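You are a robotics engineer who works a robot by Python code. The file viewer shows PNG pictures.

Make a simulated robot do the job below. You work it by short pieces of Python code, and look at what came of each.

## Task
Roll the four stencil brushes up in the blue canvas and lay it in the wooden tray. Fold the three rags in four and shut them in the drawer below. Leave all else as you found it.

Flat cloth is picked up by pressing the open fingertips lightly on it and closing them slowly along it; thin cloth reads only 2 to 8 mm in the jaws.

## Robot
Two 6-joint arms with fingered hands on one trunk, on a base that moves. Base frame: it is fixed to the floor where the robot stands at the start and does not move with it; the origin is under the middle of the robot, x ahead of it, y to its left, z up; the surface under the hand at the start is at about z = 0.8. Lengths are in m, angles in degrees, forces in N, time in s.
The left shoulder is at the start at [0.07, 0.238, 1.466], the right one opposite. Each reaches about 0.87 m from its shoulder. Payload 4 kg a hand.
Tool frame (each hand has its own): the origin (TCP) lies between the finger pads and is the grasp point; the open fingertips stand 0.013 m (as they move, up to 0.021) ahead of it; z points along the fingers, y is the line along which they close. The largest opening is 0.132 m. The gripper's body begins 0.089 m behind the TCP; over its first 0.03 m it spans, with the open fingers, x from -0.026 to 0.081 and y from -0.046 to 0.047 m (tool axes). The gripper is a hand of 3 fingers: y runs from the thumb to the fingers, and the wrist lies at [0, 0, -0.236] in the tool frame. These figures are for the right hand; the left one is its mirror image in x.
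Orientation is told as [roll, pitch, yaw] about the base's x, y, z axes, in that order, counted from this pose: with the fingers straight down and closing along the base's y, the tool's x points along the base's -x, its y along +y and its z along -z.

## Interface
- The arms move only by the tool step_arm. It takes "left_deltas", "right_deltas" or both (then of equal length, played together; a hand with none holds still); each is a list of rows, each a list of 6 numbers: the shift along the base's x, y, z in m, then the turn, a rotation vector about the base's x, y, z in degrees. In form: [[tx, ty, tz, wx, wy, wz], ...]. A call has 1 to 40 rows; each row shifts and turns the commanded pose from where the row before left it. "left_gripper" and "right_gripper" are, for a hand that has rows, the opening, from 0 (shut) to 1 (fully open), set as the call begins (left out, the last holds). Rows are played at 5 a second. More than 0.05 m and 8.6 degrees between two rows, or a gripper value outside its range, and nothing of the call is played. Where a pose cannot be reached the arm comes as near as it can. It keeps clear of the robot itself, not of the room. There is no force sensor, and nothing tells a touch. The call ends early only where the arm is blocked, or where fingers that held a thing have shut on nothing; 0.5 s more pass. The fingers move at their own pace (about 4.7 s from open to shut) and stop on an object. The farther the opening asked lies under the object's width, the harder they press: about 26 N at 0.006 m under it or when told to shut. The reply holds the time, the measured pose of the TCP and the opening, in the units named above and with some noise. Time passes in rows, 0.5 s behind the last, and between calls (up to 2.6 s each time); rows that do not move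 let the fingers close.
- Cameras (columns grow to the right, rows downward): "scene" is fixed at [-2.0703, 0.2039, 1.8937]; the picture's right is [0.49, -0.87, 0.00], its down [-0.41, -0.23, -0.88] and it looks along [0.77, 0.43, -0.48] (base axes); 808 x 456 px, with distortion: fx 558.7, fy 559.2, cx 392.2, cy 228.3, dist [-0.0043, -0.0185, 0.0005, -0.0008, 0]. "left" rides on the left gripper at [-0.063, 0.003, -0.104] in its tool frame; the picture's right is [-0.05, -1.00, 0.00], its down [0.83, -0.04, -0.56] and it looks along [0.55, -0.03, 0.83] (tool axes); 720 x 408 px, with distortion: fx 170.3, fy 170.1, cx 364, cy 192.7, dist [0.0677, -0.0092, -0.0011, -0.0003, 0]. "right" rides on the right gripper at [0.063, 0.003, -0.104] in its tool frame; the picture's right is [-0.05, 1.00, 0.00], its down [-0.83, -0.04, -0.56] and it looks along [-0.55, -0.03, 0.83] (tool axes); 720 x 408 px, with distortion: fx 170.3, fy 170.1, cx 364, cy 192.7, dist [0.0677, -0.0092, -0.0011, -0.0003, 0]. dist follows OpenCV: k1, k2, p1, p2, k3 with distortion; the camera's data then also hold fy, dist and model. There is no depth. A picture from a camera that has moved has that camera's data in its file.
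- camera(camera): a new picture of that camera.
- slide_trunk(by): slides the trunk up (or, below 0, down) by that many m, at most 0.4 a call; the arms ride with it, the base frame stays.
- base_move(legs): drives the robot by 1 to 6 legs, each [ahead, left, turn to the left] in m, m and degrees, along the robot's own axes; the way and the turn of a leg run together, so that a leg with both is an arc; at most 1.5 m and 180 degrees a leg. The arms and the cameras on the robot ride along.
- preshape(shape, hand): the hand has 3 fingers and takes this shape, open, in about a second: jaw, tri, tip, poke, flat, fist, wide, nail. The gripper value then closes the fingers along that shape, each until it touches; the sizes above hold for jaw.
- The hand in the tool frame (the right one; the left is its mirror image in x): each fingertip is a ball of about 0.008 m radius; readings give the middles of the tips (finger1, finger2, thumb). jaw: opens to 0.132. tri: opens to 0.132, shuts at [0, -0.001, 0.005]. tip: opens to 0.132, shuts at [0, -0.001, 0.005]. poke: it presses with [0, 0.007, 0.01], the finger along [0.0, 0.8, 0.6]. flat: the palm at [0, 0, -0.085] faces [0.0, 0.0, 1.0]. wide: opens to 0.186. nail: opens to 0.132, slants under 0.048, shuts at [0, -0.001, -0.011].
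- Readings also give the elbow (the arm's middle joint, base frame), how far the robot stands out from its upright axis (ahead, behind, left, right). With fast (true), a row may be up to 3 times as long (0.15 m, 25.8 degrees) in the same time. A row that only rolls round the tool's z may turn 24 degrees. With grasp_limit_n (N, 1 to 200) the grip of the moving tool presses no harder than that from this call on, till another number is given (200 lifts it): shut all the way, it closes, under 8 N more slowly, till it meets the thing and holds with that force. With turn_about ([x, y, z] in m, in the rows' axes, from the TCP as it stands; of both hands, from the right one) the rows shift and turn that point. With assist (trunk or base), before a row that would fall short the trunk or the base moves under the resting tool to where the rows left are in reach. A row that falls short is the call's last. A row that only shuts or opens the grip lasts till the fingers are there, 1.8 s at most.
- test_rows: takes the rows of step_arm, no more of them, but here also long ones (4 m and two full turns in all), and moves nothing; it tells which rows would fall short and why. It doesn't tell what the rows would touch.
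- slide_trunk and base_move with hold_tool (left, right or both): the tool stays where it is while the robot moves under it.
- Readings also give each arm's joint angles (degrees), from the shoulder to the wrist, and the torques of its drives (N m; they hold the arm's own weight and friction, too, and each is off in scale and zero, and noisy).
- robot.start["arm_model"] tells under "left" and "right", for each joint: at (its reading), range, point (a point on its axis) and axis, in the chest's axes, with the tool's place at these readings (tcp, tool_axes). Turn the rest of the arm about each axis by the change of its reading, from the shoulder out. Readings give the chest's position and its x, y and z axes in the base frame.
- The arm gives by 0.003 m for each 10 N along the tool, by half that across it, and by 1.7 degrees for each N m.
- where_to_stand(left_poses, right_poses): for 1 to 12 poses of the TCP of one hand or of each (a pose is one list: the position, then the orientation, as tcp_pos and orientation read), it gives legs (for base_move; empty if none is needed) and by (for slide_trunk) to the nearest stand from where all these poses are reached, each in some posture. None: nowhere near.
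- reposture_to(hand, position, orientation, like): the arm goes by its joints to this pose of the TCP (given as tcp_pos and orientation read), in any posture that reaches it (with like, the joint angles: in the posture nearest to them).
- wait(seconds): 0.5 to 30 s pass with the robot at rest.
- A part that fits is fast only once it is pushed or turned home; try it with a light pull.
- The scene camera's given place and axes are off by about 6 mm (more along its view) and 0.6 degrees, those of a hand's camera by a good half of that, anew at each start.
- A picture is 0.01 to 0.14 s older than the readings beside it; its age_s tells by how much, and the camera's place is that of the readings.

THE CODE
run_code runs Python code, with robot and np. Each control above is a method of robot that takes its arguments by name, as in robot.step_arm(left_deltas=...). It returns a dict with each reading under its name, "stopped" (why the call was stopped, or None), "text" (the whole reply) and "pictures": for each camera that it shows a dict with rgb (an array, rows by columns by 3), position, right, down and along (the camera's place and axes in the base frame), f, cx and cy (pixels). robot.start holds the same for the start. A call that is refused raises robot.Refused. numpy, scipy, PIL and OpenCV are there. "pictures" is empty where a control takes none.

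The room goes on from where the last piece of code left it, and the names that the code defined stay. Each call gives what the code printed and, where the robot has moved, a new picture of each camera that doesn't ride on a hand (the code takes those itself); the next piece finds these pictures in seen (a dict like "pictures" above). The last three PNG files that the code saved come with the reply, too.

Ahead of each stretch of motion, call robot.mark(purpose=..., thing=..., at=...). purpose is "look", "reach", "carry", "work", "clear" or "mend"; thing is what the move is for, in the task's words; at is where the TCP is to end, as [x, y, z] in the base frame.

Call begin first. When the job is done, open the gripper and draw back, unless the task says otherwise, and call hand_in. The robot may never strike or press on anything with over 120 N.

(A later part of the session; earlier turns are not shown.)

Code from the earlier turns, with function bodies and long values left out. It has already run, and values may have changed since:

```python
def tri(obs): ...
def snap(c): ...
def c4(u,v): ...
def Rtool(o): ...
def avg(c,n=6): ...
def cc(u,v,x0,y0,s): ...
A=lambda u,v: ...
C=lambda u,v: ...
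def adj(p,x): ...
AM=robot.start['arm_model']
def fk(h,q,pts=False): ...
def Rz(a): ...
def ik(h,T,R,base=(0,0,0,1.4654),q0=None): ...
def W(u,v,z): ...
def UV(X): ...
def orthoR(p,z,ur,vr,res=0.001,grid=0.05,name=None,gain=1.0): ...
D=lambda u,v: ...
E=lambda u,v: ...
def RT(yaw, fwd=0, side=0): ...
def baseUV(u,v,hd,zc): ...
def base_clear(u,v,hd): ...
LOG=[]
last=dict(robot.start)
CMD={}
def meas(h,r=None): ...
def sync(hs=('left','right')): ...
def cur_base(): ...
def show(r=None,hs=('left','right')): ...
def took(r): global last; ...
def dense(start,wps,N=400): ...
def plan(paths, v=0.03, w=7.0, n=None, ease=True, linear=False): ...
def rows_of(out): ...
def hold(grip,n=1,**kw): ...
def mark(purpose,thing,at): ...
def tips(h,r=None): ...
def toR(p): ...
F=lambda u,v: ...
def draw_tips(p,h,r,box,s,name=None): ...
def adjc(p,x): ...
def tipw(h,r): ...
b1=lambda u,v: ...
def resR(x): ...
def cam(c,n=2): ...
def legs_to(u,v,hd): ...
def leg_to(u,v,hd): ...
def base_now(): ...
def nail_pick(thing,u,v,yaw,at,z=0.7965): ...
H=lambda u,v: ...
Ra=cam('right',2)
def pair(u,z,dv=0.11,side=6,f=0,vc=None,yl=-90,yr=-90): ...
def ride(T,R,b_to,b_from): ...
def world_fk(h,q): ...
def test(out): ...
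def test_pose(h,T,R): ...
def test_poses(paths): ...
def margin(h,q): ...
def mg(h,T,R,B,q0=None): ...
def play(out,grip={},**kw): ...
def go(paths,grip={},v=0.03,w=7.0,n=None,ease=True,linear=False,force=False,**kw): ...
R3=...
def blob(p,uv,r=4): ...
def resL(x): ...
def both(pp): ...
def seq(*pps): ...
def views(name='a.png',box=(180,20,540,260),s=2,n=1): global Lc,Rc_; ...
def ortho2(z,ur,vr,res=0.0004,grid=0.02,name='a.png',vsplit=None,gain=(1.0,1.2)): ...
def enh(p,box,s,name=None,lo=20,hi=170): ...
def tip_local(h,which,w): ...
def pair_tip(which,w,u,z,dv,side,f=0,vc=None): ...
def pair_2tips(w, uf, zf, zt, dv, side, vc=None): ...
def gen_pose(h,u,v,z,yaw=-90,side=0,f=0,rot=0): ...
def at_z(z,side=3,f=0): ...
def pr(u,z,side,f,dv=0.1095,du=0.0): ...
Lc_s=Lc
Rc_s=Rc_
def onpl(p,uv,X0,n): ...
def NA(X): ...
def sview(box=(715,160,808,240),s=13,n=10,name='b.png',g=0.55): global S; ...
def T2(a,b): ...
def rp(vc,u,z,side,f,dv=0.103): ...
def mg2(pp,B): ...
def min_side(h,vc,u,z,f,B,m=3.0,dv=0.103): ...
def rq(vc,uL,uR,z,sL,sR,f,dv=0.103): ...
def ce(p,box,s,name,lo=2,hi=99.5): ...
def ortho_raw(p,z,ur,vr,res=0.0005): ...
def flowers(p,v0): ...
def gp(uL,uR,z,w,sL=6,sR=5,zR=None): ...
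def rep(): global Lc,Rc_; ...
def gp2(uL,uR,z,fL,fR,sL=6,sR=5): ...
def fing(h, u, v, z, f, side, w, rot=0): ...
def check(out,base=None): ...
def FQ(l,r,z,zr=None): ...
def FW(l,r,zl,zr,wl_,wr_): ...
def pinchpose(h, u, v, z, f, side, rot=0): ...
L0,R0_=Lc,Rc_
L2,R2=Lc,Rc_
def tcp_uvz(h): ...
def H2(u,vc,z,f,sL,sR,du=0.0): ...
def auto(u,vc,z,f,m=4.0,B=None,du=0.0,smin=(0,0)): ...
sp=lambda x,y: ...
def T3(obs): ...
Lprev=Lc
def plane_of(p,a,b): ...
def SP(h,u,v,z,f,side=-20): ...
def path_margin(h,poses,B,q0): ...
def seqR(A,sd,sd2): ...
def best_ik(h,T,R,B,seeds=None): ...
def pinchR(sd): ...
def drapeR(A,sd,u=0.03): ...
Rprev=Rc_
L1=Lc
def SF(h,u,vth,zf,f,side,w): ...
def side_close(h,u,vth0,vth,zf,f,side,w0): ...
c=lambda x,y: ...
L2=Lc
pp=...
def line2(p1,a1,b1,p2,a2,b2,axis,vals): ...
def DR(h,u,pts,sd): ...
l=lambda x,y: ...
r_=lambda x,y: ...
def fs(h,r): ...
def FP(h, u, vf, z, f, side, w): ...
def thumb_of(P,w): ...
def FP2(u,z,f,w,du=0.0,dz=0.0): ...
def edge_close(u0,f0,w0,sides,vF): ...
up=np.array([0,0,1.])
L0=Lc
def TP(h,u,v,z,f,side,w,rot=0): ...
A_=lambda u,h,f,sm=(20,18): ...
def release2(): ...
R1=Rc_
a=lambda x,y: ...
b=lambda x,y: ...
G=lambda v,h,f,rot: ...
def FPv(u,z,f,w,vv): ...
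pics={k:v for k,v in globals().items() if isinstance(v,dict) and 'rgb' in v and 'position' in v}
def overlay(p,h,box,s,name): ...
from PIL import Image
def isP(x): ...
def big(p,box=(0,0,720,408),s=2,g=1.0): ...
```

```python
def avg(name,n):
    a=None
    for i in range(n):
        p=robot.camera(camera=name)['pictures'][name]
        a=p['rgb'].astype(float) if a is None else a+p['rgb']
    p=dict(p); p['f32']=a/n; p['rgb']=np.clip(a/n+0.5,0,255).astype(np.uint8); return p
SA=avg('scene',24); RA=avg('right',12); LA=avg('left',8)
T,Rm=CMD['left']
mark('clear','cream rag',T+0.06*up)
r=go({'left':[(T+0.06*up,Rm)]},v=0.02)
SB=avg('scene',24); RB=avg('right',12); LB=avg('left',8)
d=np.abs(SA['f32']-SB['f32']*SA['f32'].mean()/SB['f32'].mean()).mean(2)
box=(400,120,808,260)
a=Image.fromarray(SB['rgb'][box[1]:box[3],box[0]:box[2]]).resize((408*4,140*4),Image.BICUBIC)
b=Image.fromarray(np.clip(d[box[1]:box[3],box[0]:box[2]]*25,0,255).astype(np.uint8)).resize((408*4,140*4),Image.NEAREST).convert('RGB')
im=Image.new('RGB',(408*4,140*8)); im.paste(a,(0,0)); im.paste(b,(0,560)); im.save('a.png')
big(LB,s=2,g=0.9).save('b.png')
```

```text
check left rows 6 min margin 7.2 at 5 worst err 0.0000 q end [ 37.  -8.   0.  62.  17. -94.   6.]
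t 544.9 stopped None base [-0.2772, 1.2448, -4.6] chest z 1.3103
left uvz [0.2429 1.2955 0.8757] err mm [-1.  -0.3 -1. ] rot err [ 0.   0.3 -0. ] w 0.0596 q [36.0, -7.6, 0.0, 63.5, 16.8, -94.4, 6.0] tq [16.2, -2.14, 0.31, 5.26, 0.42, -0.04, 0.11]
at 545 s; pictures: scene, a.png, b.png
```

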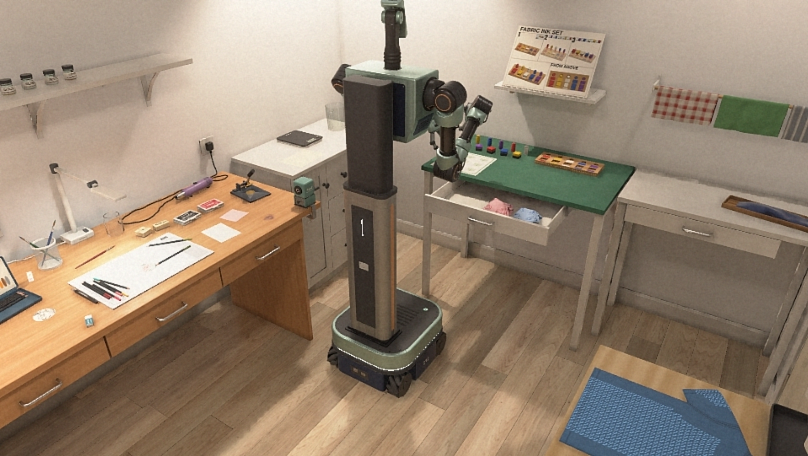

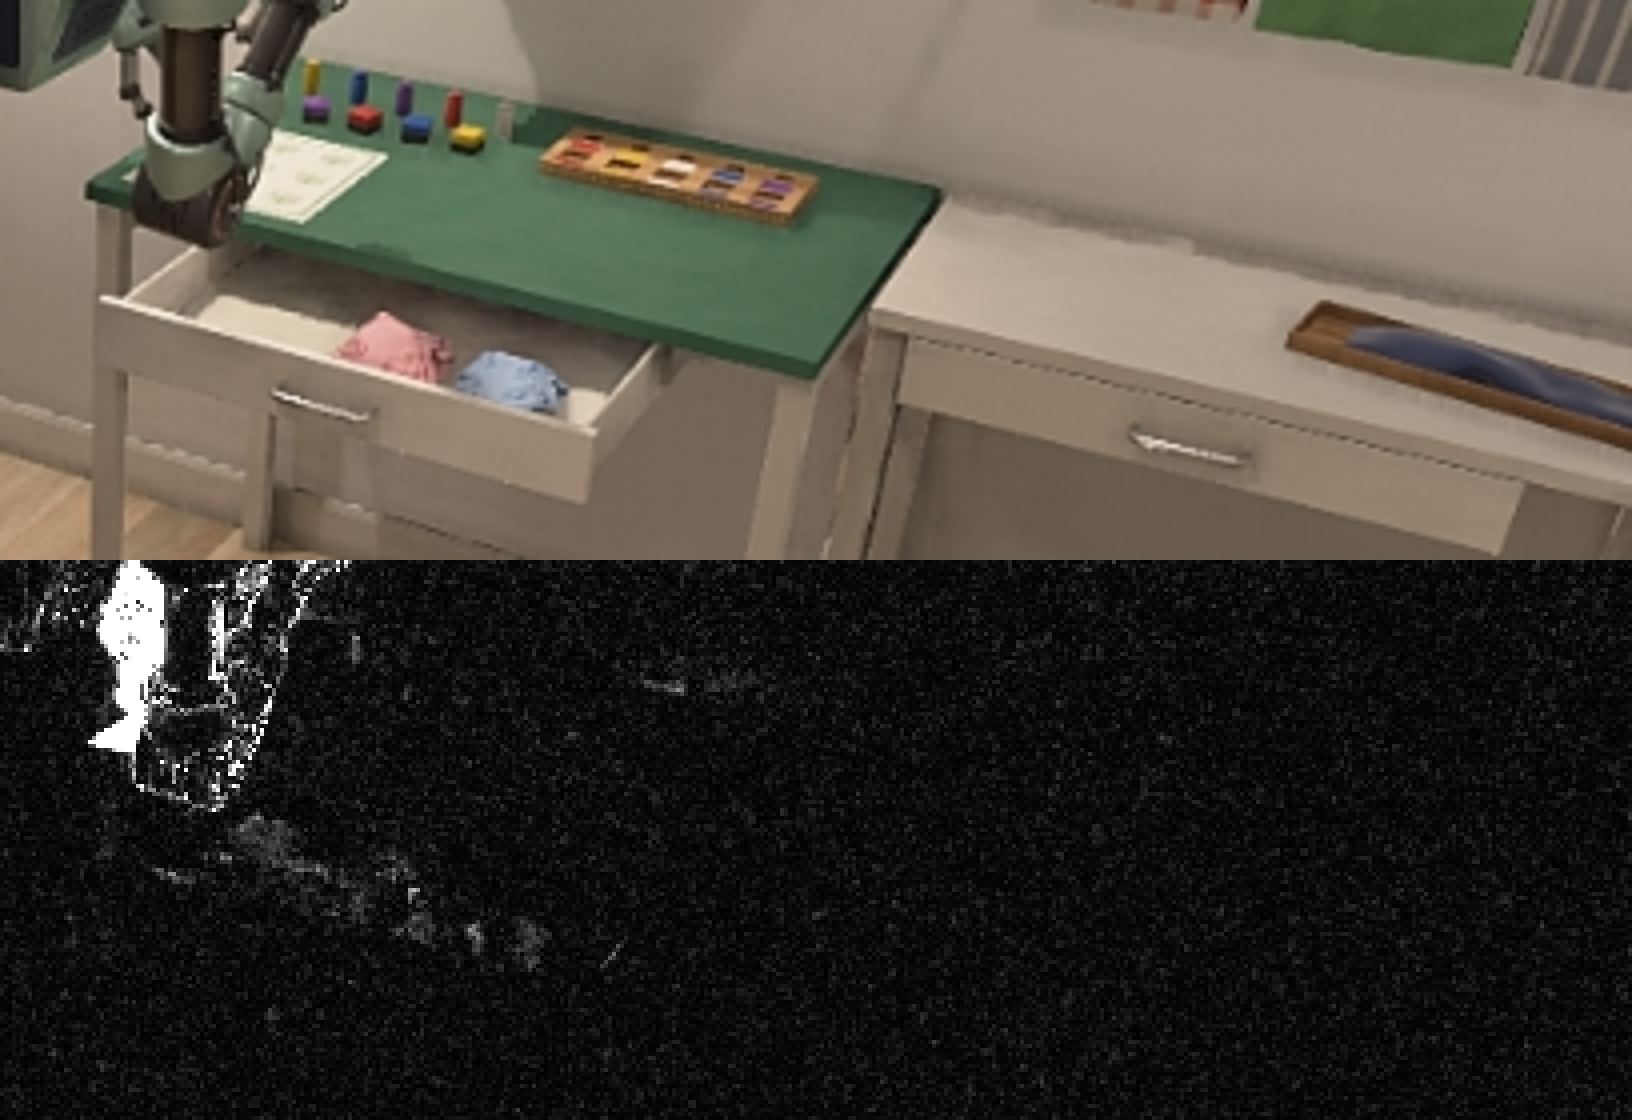

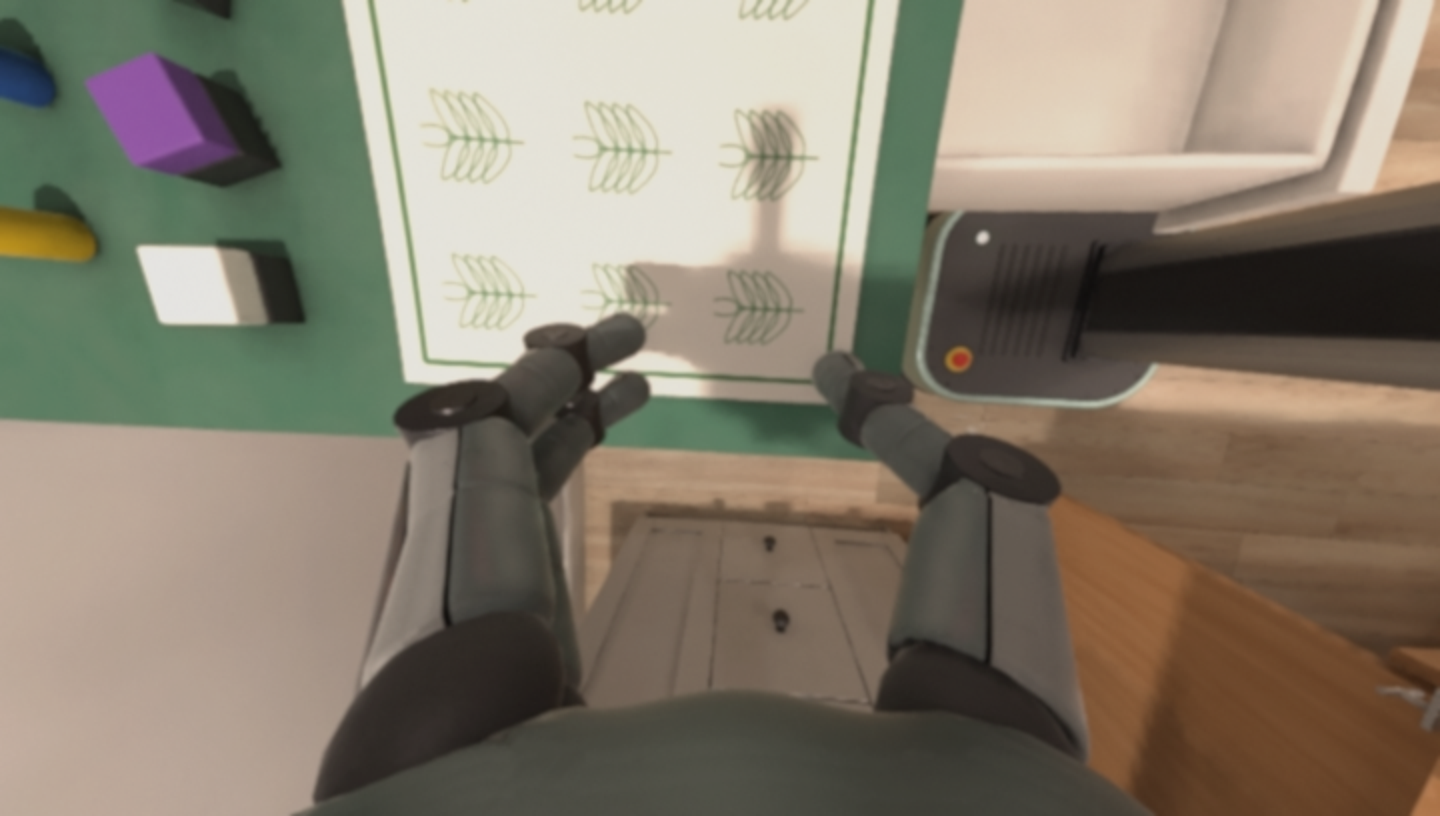

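```python
box=(470,185,560,235); s=16
k=SA['f32'].mean()/SB['f32'].mean()
d=(SA['f32']-SB['f32']*k).mean(2)
a=Image.fromarray(SB['rgb'][box[1]:box[3],box[0]:box[2]]).resize((90*s,50*s),Image.BICUBIC)
b=Image.fromarray(np.clip(128+d[box[1]:box[3],box[0]:box[2]]*20,0,255).astype(np.uint8)).resize((90*s,50*s),Image.NEAREST).convert('RGB')
im=Image.new('RGB',(90*s,100*s)); im.paste(a,(0,0)); im.paste(b,(0,50*s)); im.resize((45*s,50*s)).save('a.png')
box=(40,280,220,408); s=4
k=RA['f32'][250:,:150].mean()/RB['f32'][250:,:150].mean()
d=(RA['f32']-RB['f32']*k).mean(2)
a=Image.fromarray(RB['rgb'][box[1]:box[3],box[0]:box[2]]).resize((180*s,128*s),Image.BICUBIC)
b=Image.fromarray(np.clip(128+d[box[1]:box[3],box[0]:box[2]]*12,0,255).astype(np.uint8)).resize((180*s,128*s),Image.NEAREST).convert('RGB')
im=Image.new('RGB',(360*s,128*s)); im.paste(a,(0,0)); im.paste(b,(180*s,0)); im.save('b.png')
```

```text
at 545 s; pictures: a.png, b.png
```

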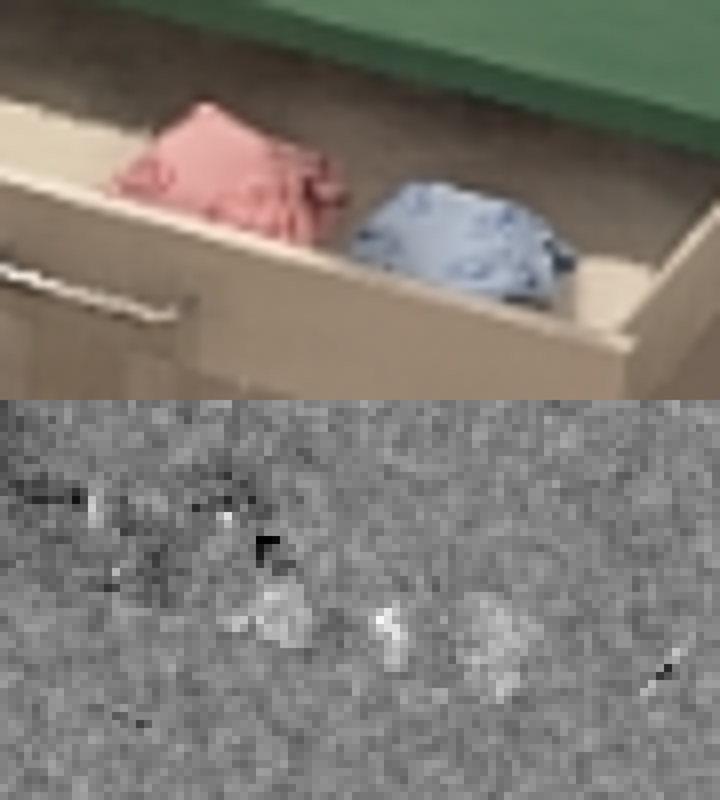

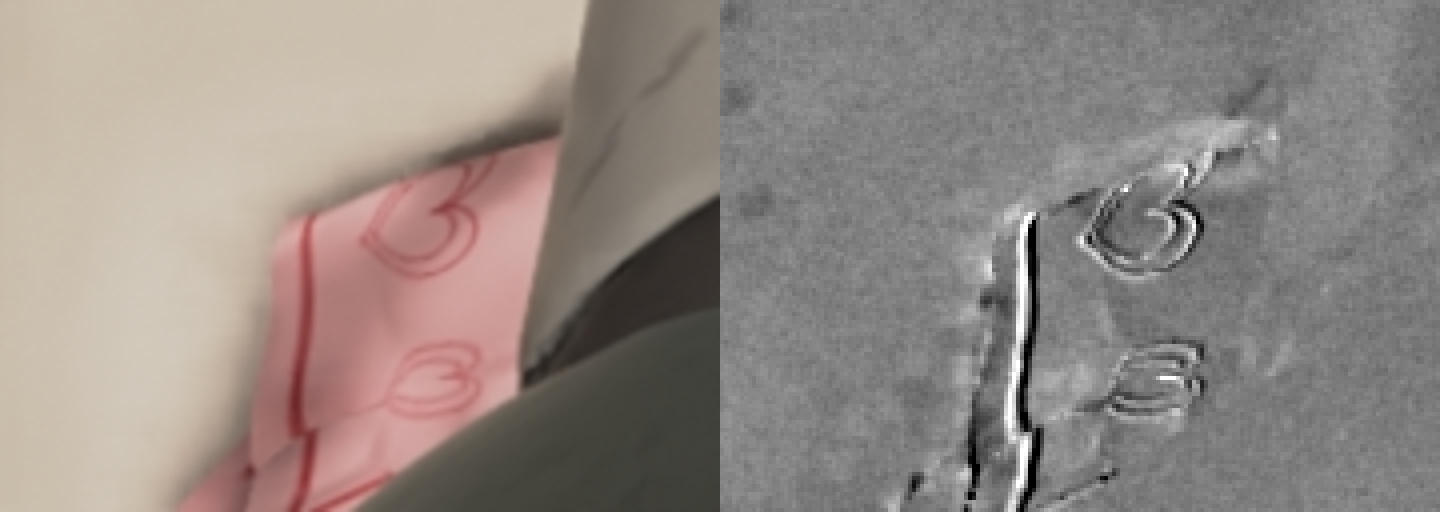

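```python
cands={'picsL':pics['L'],'R1':R1,'Ra':Ra,'R3':R3,'pp':pp,'Lc_s':Lc_s,'Rc_s':Rc_s,'Lprev':Lprev,'Rprev':Rprev,'R0_':R0_,'R2':R2,'L1':L1}
ims=[]
from PIL import ImageDraw
for k,p_ in cands.items():
    im=Image.fromarray(p_['rgb']).resize((540,306)); ImageDraw.Draw(im).text((5,5),k,fill=(255,0,0)); ims.append(im)
M=Image.new('RGB',(1620,306*4))
for i,im in enumerate(ims): M.paste(im,((i%3)*540,(i//3)*306))
M.save('a.png')
```

```text
at 545 s; pictures: a.png
```

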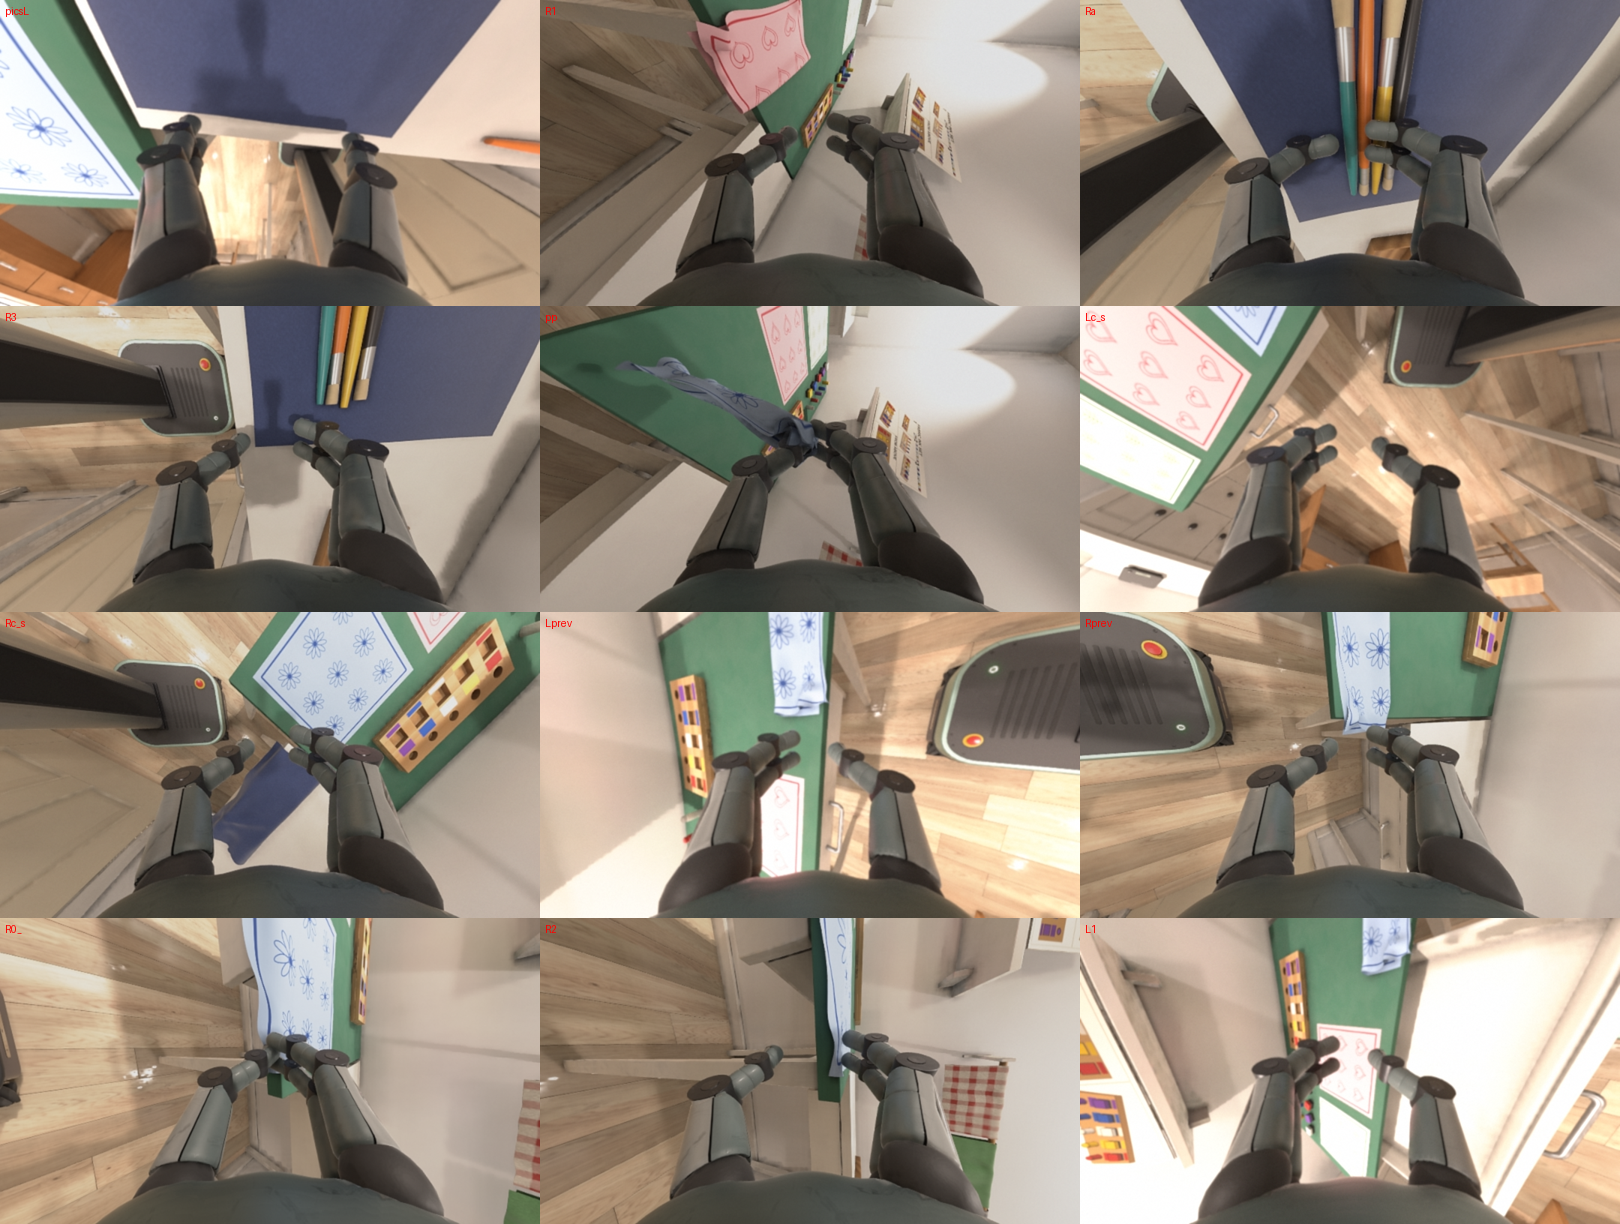

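```python
big(Lc_s,(0,0,280,280),s=4).save('a.png')
print(robot.start['pictures'].keys())
for k,p_ in robot.start['pictures'].items():
    if k=='left': big(p_,s=2).save('b.png')
big(pp,(270,0,420,150),s=7,g=1.2).save('c.png')
```

```text
dict_keys(['scene', 'right', 'left'])
at 545 s; pictures: a.png, b.png, c.png
```

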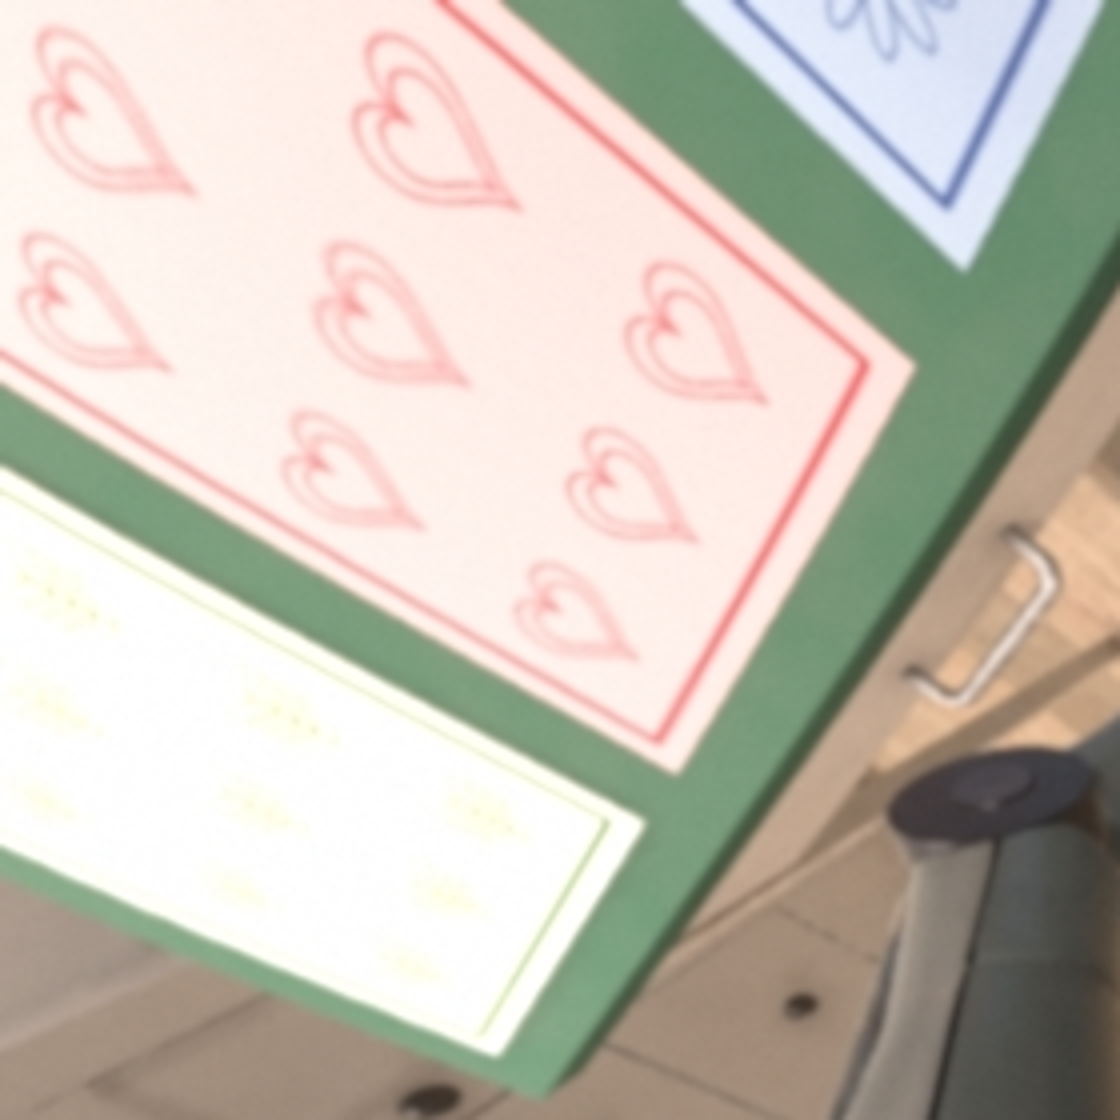

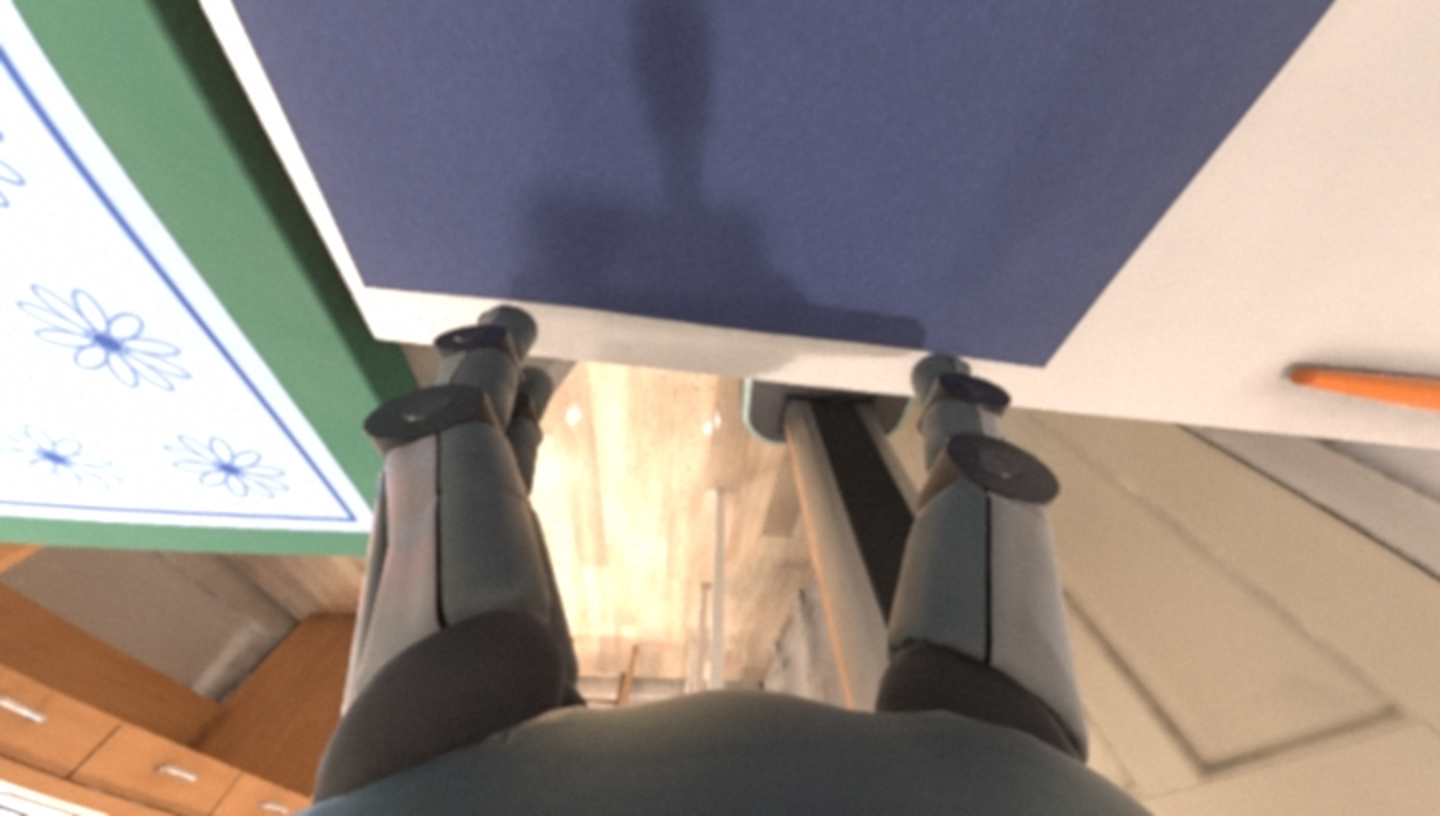

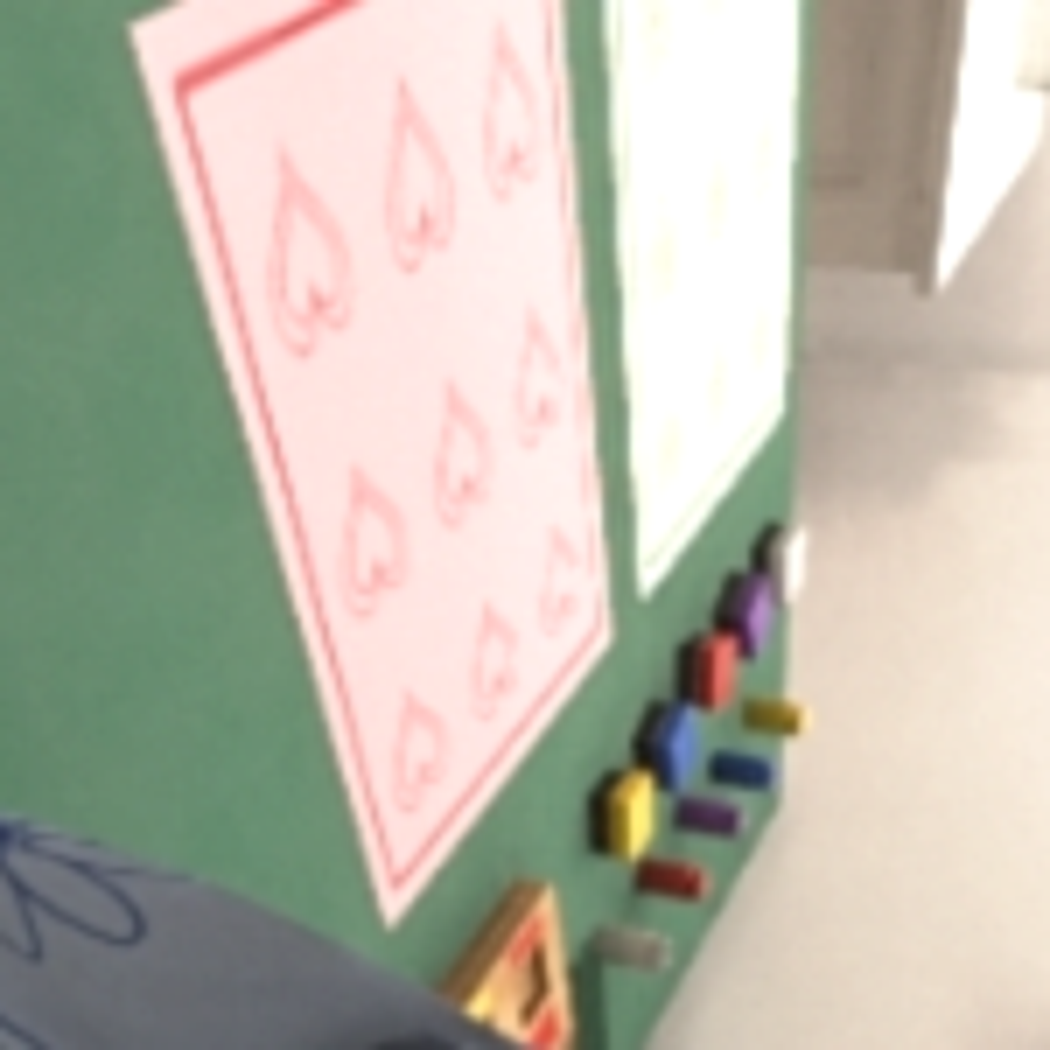

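```python
S0=robot.start['pictures']['scene']
big(S0,s=2).save('a.png')
box=(640,60,808,270)
a=big(S0,box,s=5); b=big(SB,box,s=5)
im=Image.new('RGB',(a.width*2,a.height)); im.paste(a,(0,0)); im.paste(b,(a.width,0)); im.save('b.png')
big(robot.start['pictures']['right'],s=2).save('c.png')
```

```text
at 545 s; pictures: a.png, b.png, c.png
```

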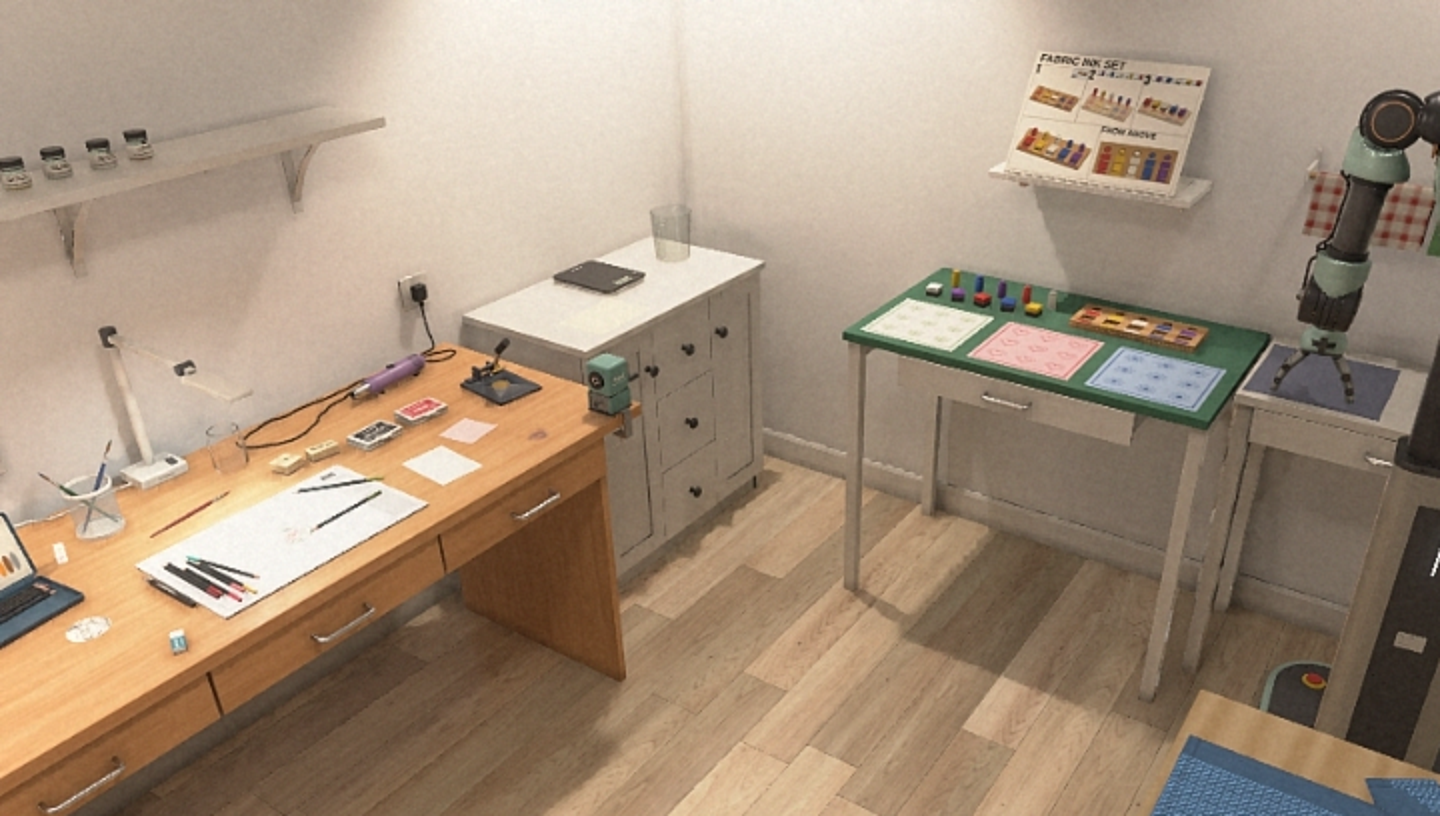

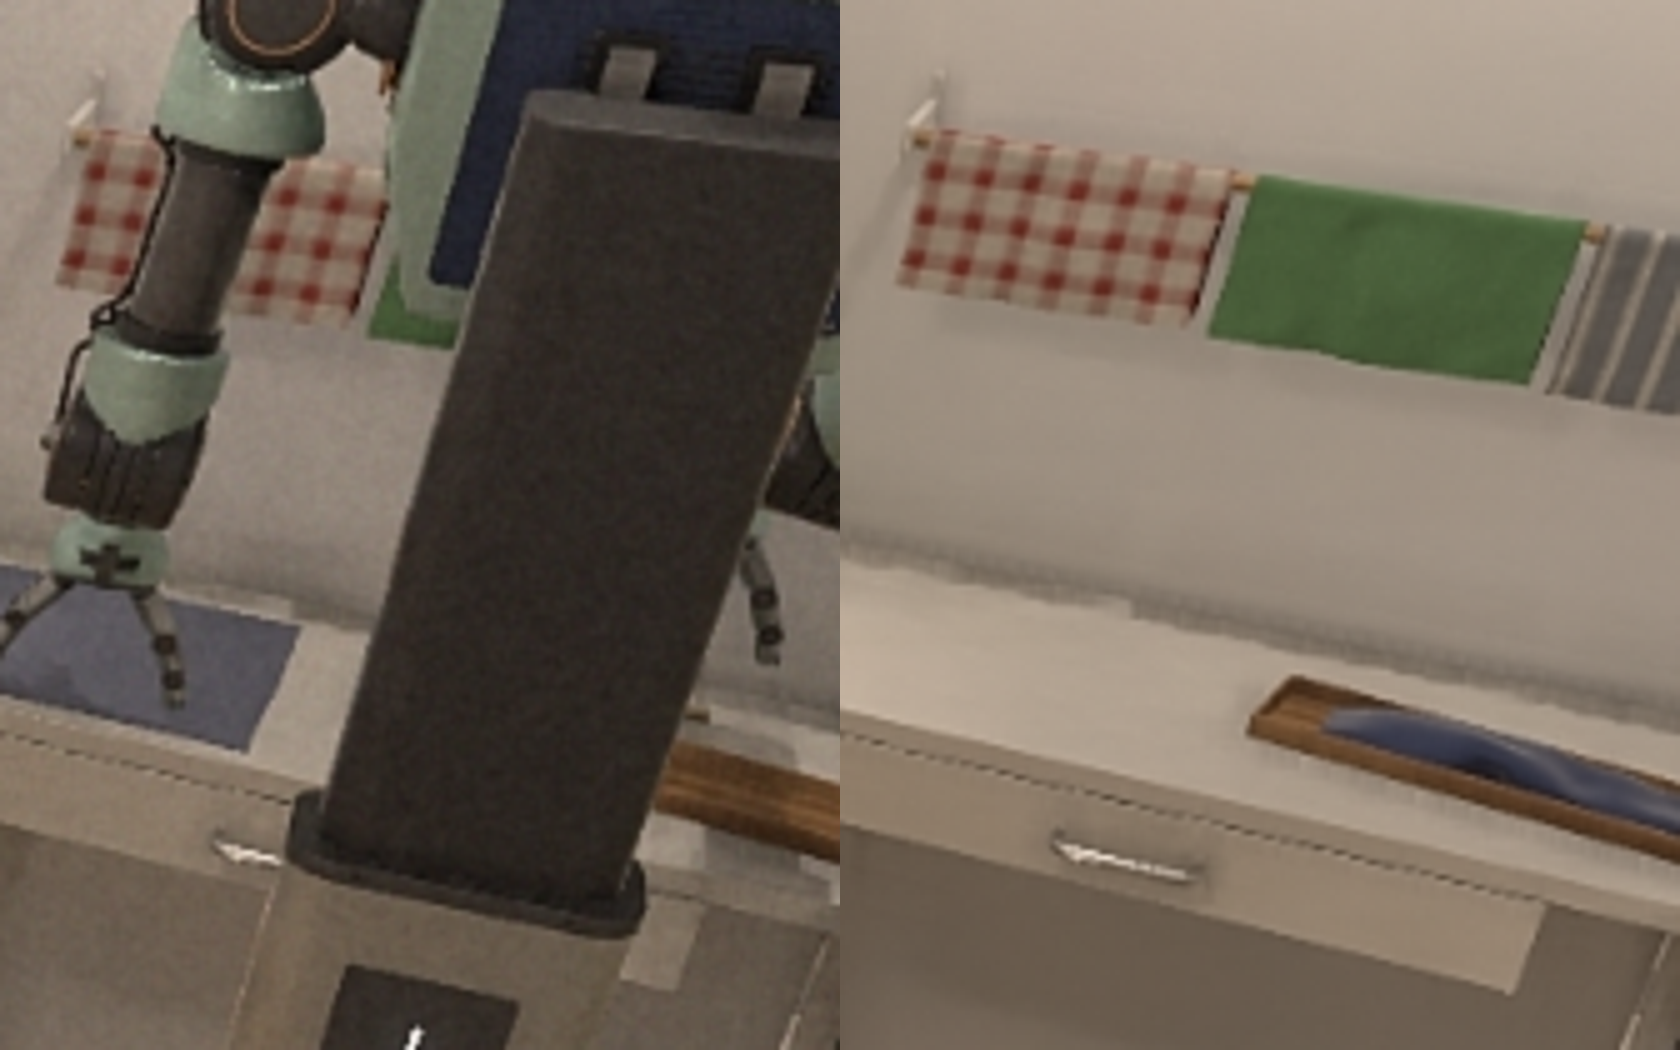

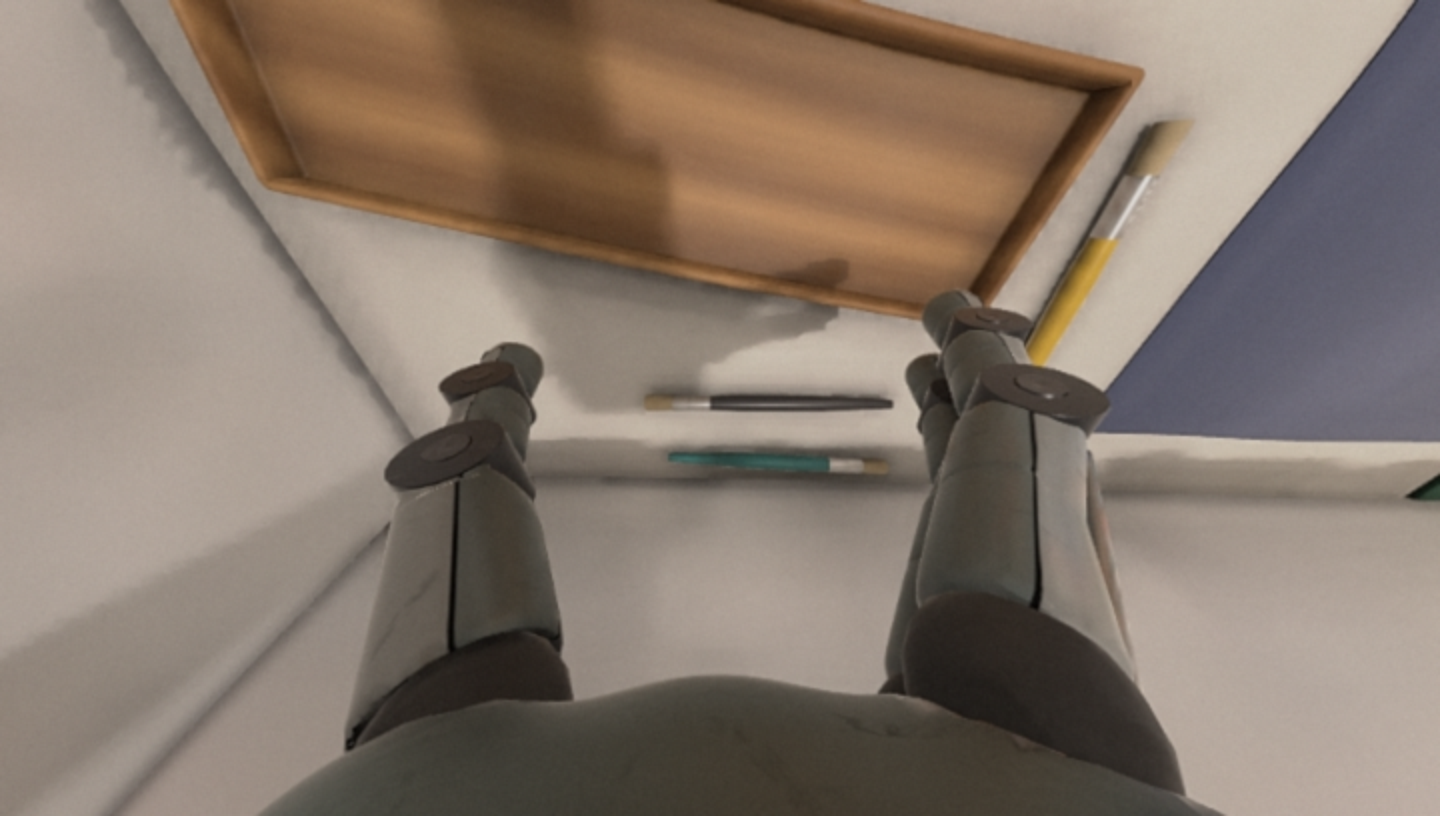

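```python
a=orthoR(Lc_s,0.8,(0.1,0.6),(0.6,1.4),0.0007,0.05); b=orthoR(Rc_s,0.8,(0.1,0.65),(0.4,1.0),0.0007,0.05)
a.save('a.png'); b.save('b.png')
box=(645,80,725,130)
a=big(S0,box,s=10); b=big(SB,box,s=10)
im=Image.new('RGB',(a.width*2,a.height)); im.paste(a,(0,0)); im.paste(b,(a.width,0)); im.save('c.png')
```

```text
at 545 s; pictures: a.png, b.png, c.png
```

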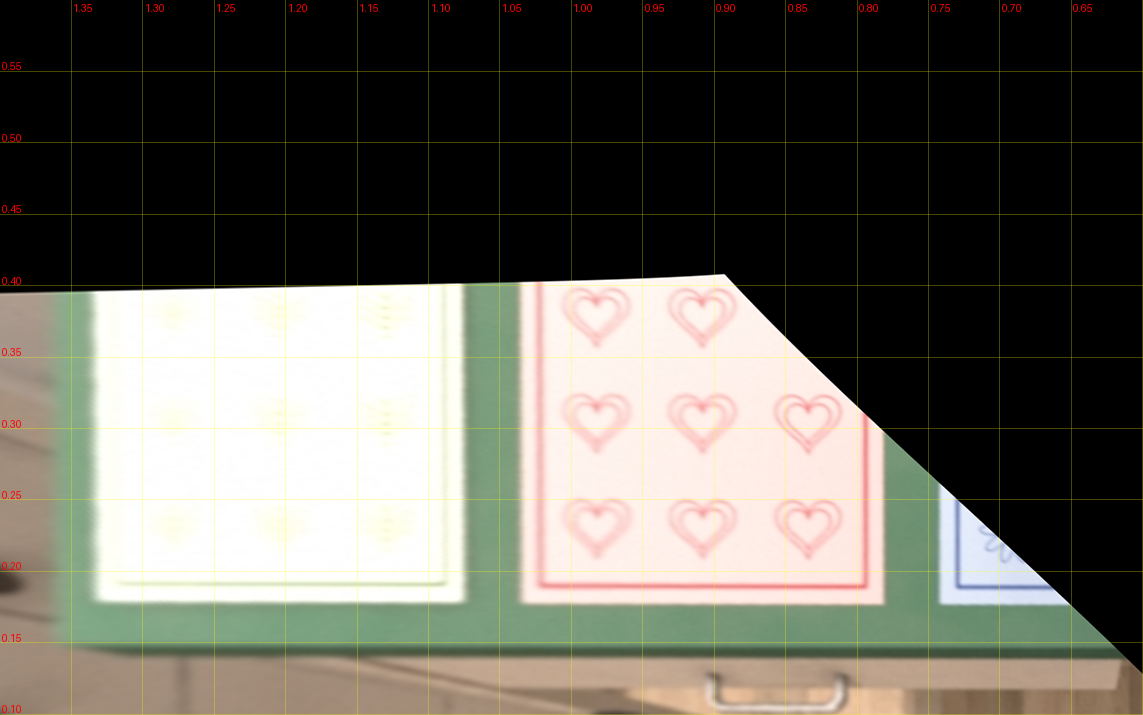

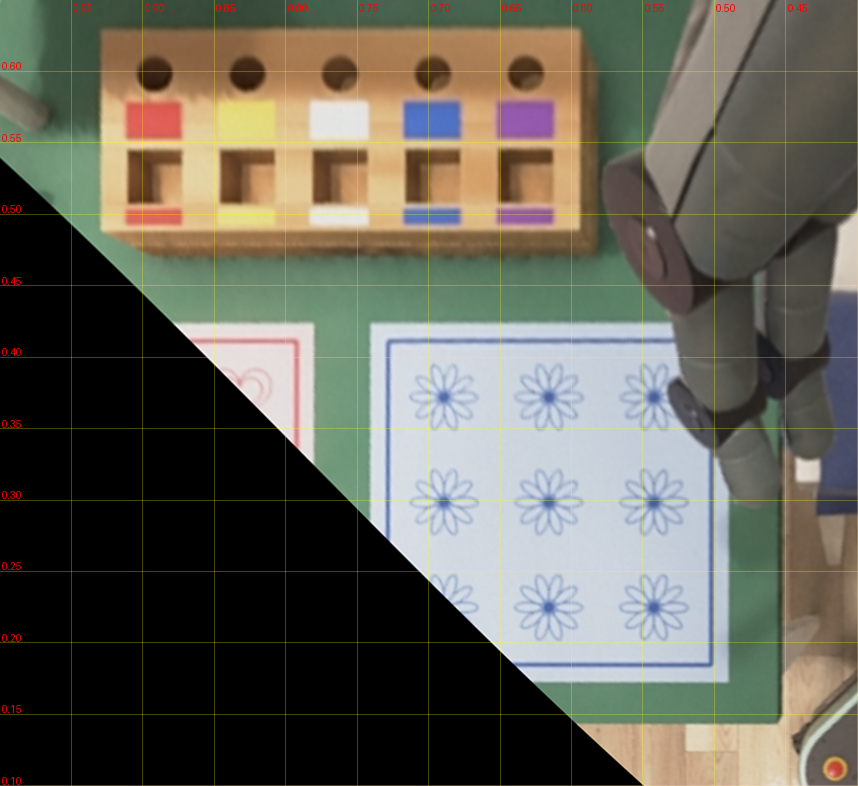

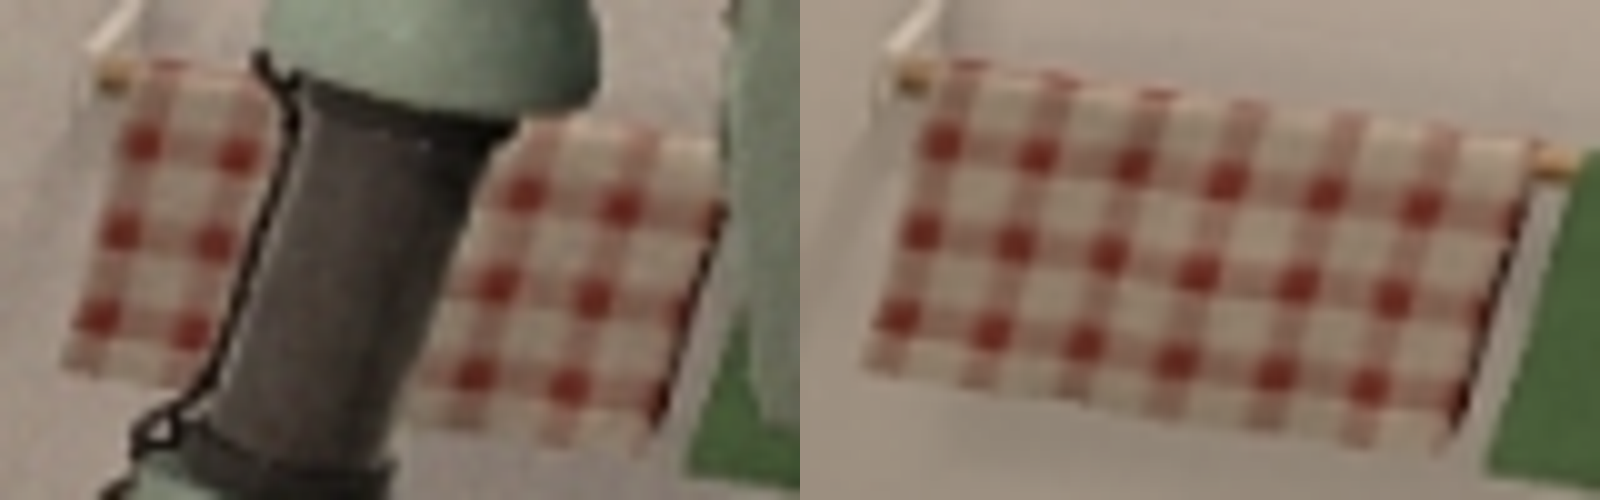

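```python
B=baseUV(-0.37,0.906,0,1.31)
for f in (10,20,30):
    for s in (20,25,30,35):
        print(f,s,mg('left',*gen_pose('left',0.05,1.0,0.82,side=s,f=f),B,q0=list(last['left_joint angles'])),mg('right',*gen_pose('right',0.05,0.80,0.82,side=s,f=f),B,q0=list(last['right_joint angles'])))
print(base_now(), leg_to(-0.37,0.906,0))
print(AM['right']['range'],AM['left']['range'])
```

```text
10 20 -5.3 -0.4
10 25 -0.5 4.3
10 30 3.9 8.6
10 35 7.8 12.5
20 20 -7.0 -1.8
20 25 -1.6 3.5
20 30 3.3 8.3
20 35 7.7 12.6
30 20 -8.0 -2.7
30 25 -2.3 3.0
30 30 3.0 8.2
30 35 7.6 12.6
[-0.3698  1.2205 -0.3   ] [0.0005766290929604931, -0.3145118786128039, 0.2999999999999998]
[[-66.0, 170.0], [-23.0, 147.0], [0.0, 0.0], [2.0, 144.0], [-164.0, 164.0], [-115.0, 115.0], [-172.0, 172.0]] [[-66.0, 170.0], [-23.0, 147.0], [0.0, 0.0], [2.0, 144.0], [-164.0, 164.0], [-115.0, 115.0], [-172.0, 172.0]]
at 545 s; pictures: none, as the robot has not moved
```

```python
PL=gen_pose('left',0.045,1.02,0.815,side=27,f=20); PR=gen_pose('right',0.045,0.79,0.815,side=27,f=20)
mark('mend','pink printed square, folded by mistake',PR[0])
r=took(robot.base_move(legs=[leg_to(-0.37,0.906,0)])); sync(); show(); print(base_now())
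r=go({'left':[gen_pose('left',0.09,1.015,0.885,side=27,f=14),PL],'right':[gen_pose('right',0.08,0.80,0.92,side=30,f=30),PR]},{'left':0.04,'right':0.04},v=0.03)
Lc=cam('left',8); Rc_=cam('right',8)
big(Lc,s=2,g=0.9).save('a.png'); big(Rc_,s=2,g=1.2).save('b.png')
```

```text
t 547.2 stopped None base [-0.302, 0.9296, -4.6] chest z 1.3103
left uvz [0.2426 0.9833 0.875 ] err mm [0. 0. 0.] rot err [0. 0. 0.] w 0.0596 q [36.1, -7.5, 0.0, 63.2, 16.9, -94.4, 6.0] tq [16.33, -2.79, 0.38, 5.46, 0.42, 0.06, 0.12]
right uvz [0.1592 0.8276 1.0701] err mm [0. 0. 0.] rot err [0. 0. 0.] w 0.07 q [7.5, -6.1, 0.0, 126.9, 33.3, -89.4, -5.5] tq [8.83, -0.72, -0.21, 5.9, 0.46, 0.74, 0.06]
[-0.3709  0.9043 -0.3   ]
check left rows 12 min margin 3.2 at 3 worst err 0.0000 q end [-13.  -3.   0. 112.  25. -81.  -6.]
check right rows 12 min margin 5.2 at 0 worst err 0.0001 q end [-13.  -4.   0. 112.  24. -81.  -7.]
t 550.0 stopped None base [-0.302, 0.9293, -4.6] chest z 1.3102
left uvz [0.0444 1.019  0.8148] err mm [-0.6 -1.  -0.2] rot err [ 0.3  0.2 -0. ] w 0.04 q [-13.6, -3.6, 0.0, 112.9, 23.9, -81.1, -6.0] tq [4.0, -1.58, 0.36, 6.09, 0.42, 0.1, 0.09]
right uvz [0.0444 0.7881 0.8153] err mm [-0.6 -1.9  0.3] rot err [-0.2  0.1 -0. ] w 0.0386 q [-13.3, -4.3, 0.0, 112.7, 23.6, -81.4, -6.6] tq [4.39, -1.44, -0.15, 7.15, 0.36, 0.21, 0.0]
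at 550 s; pictures: scene, a.png, b.png
```

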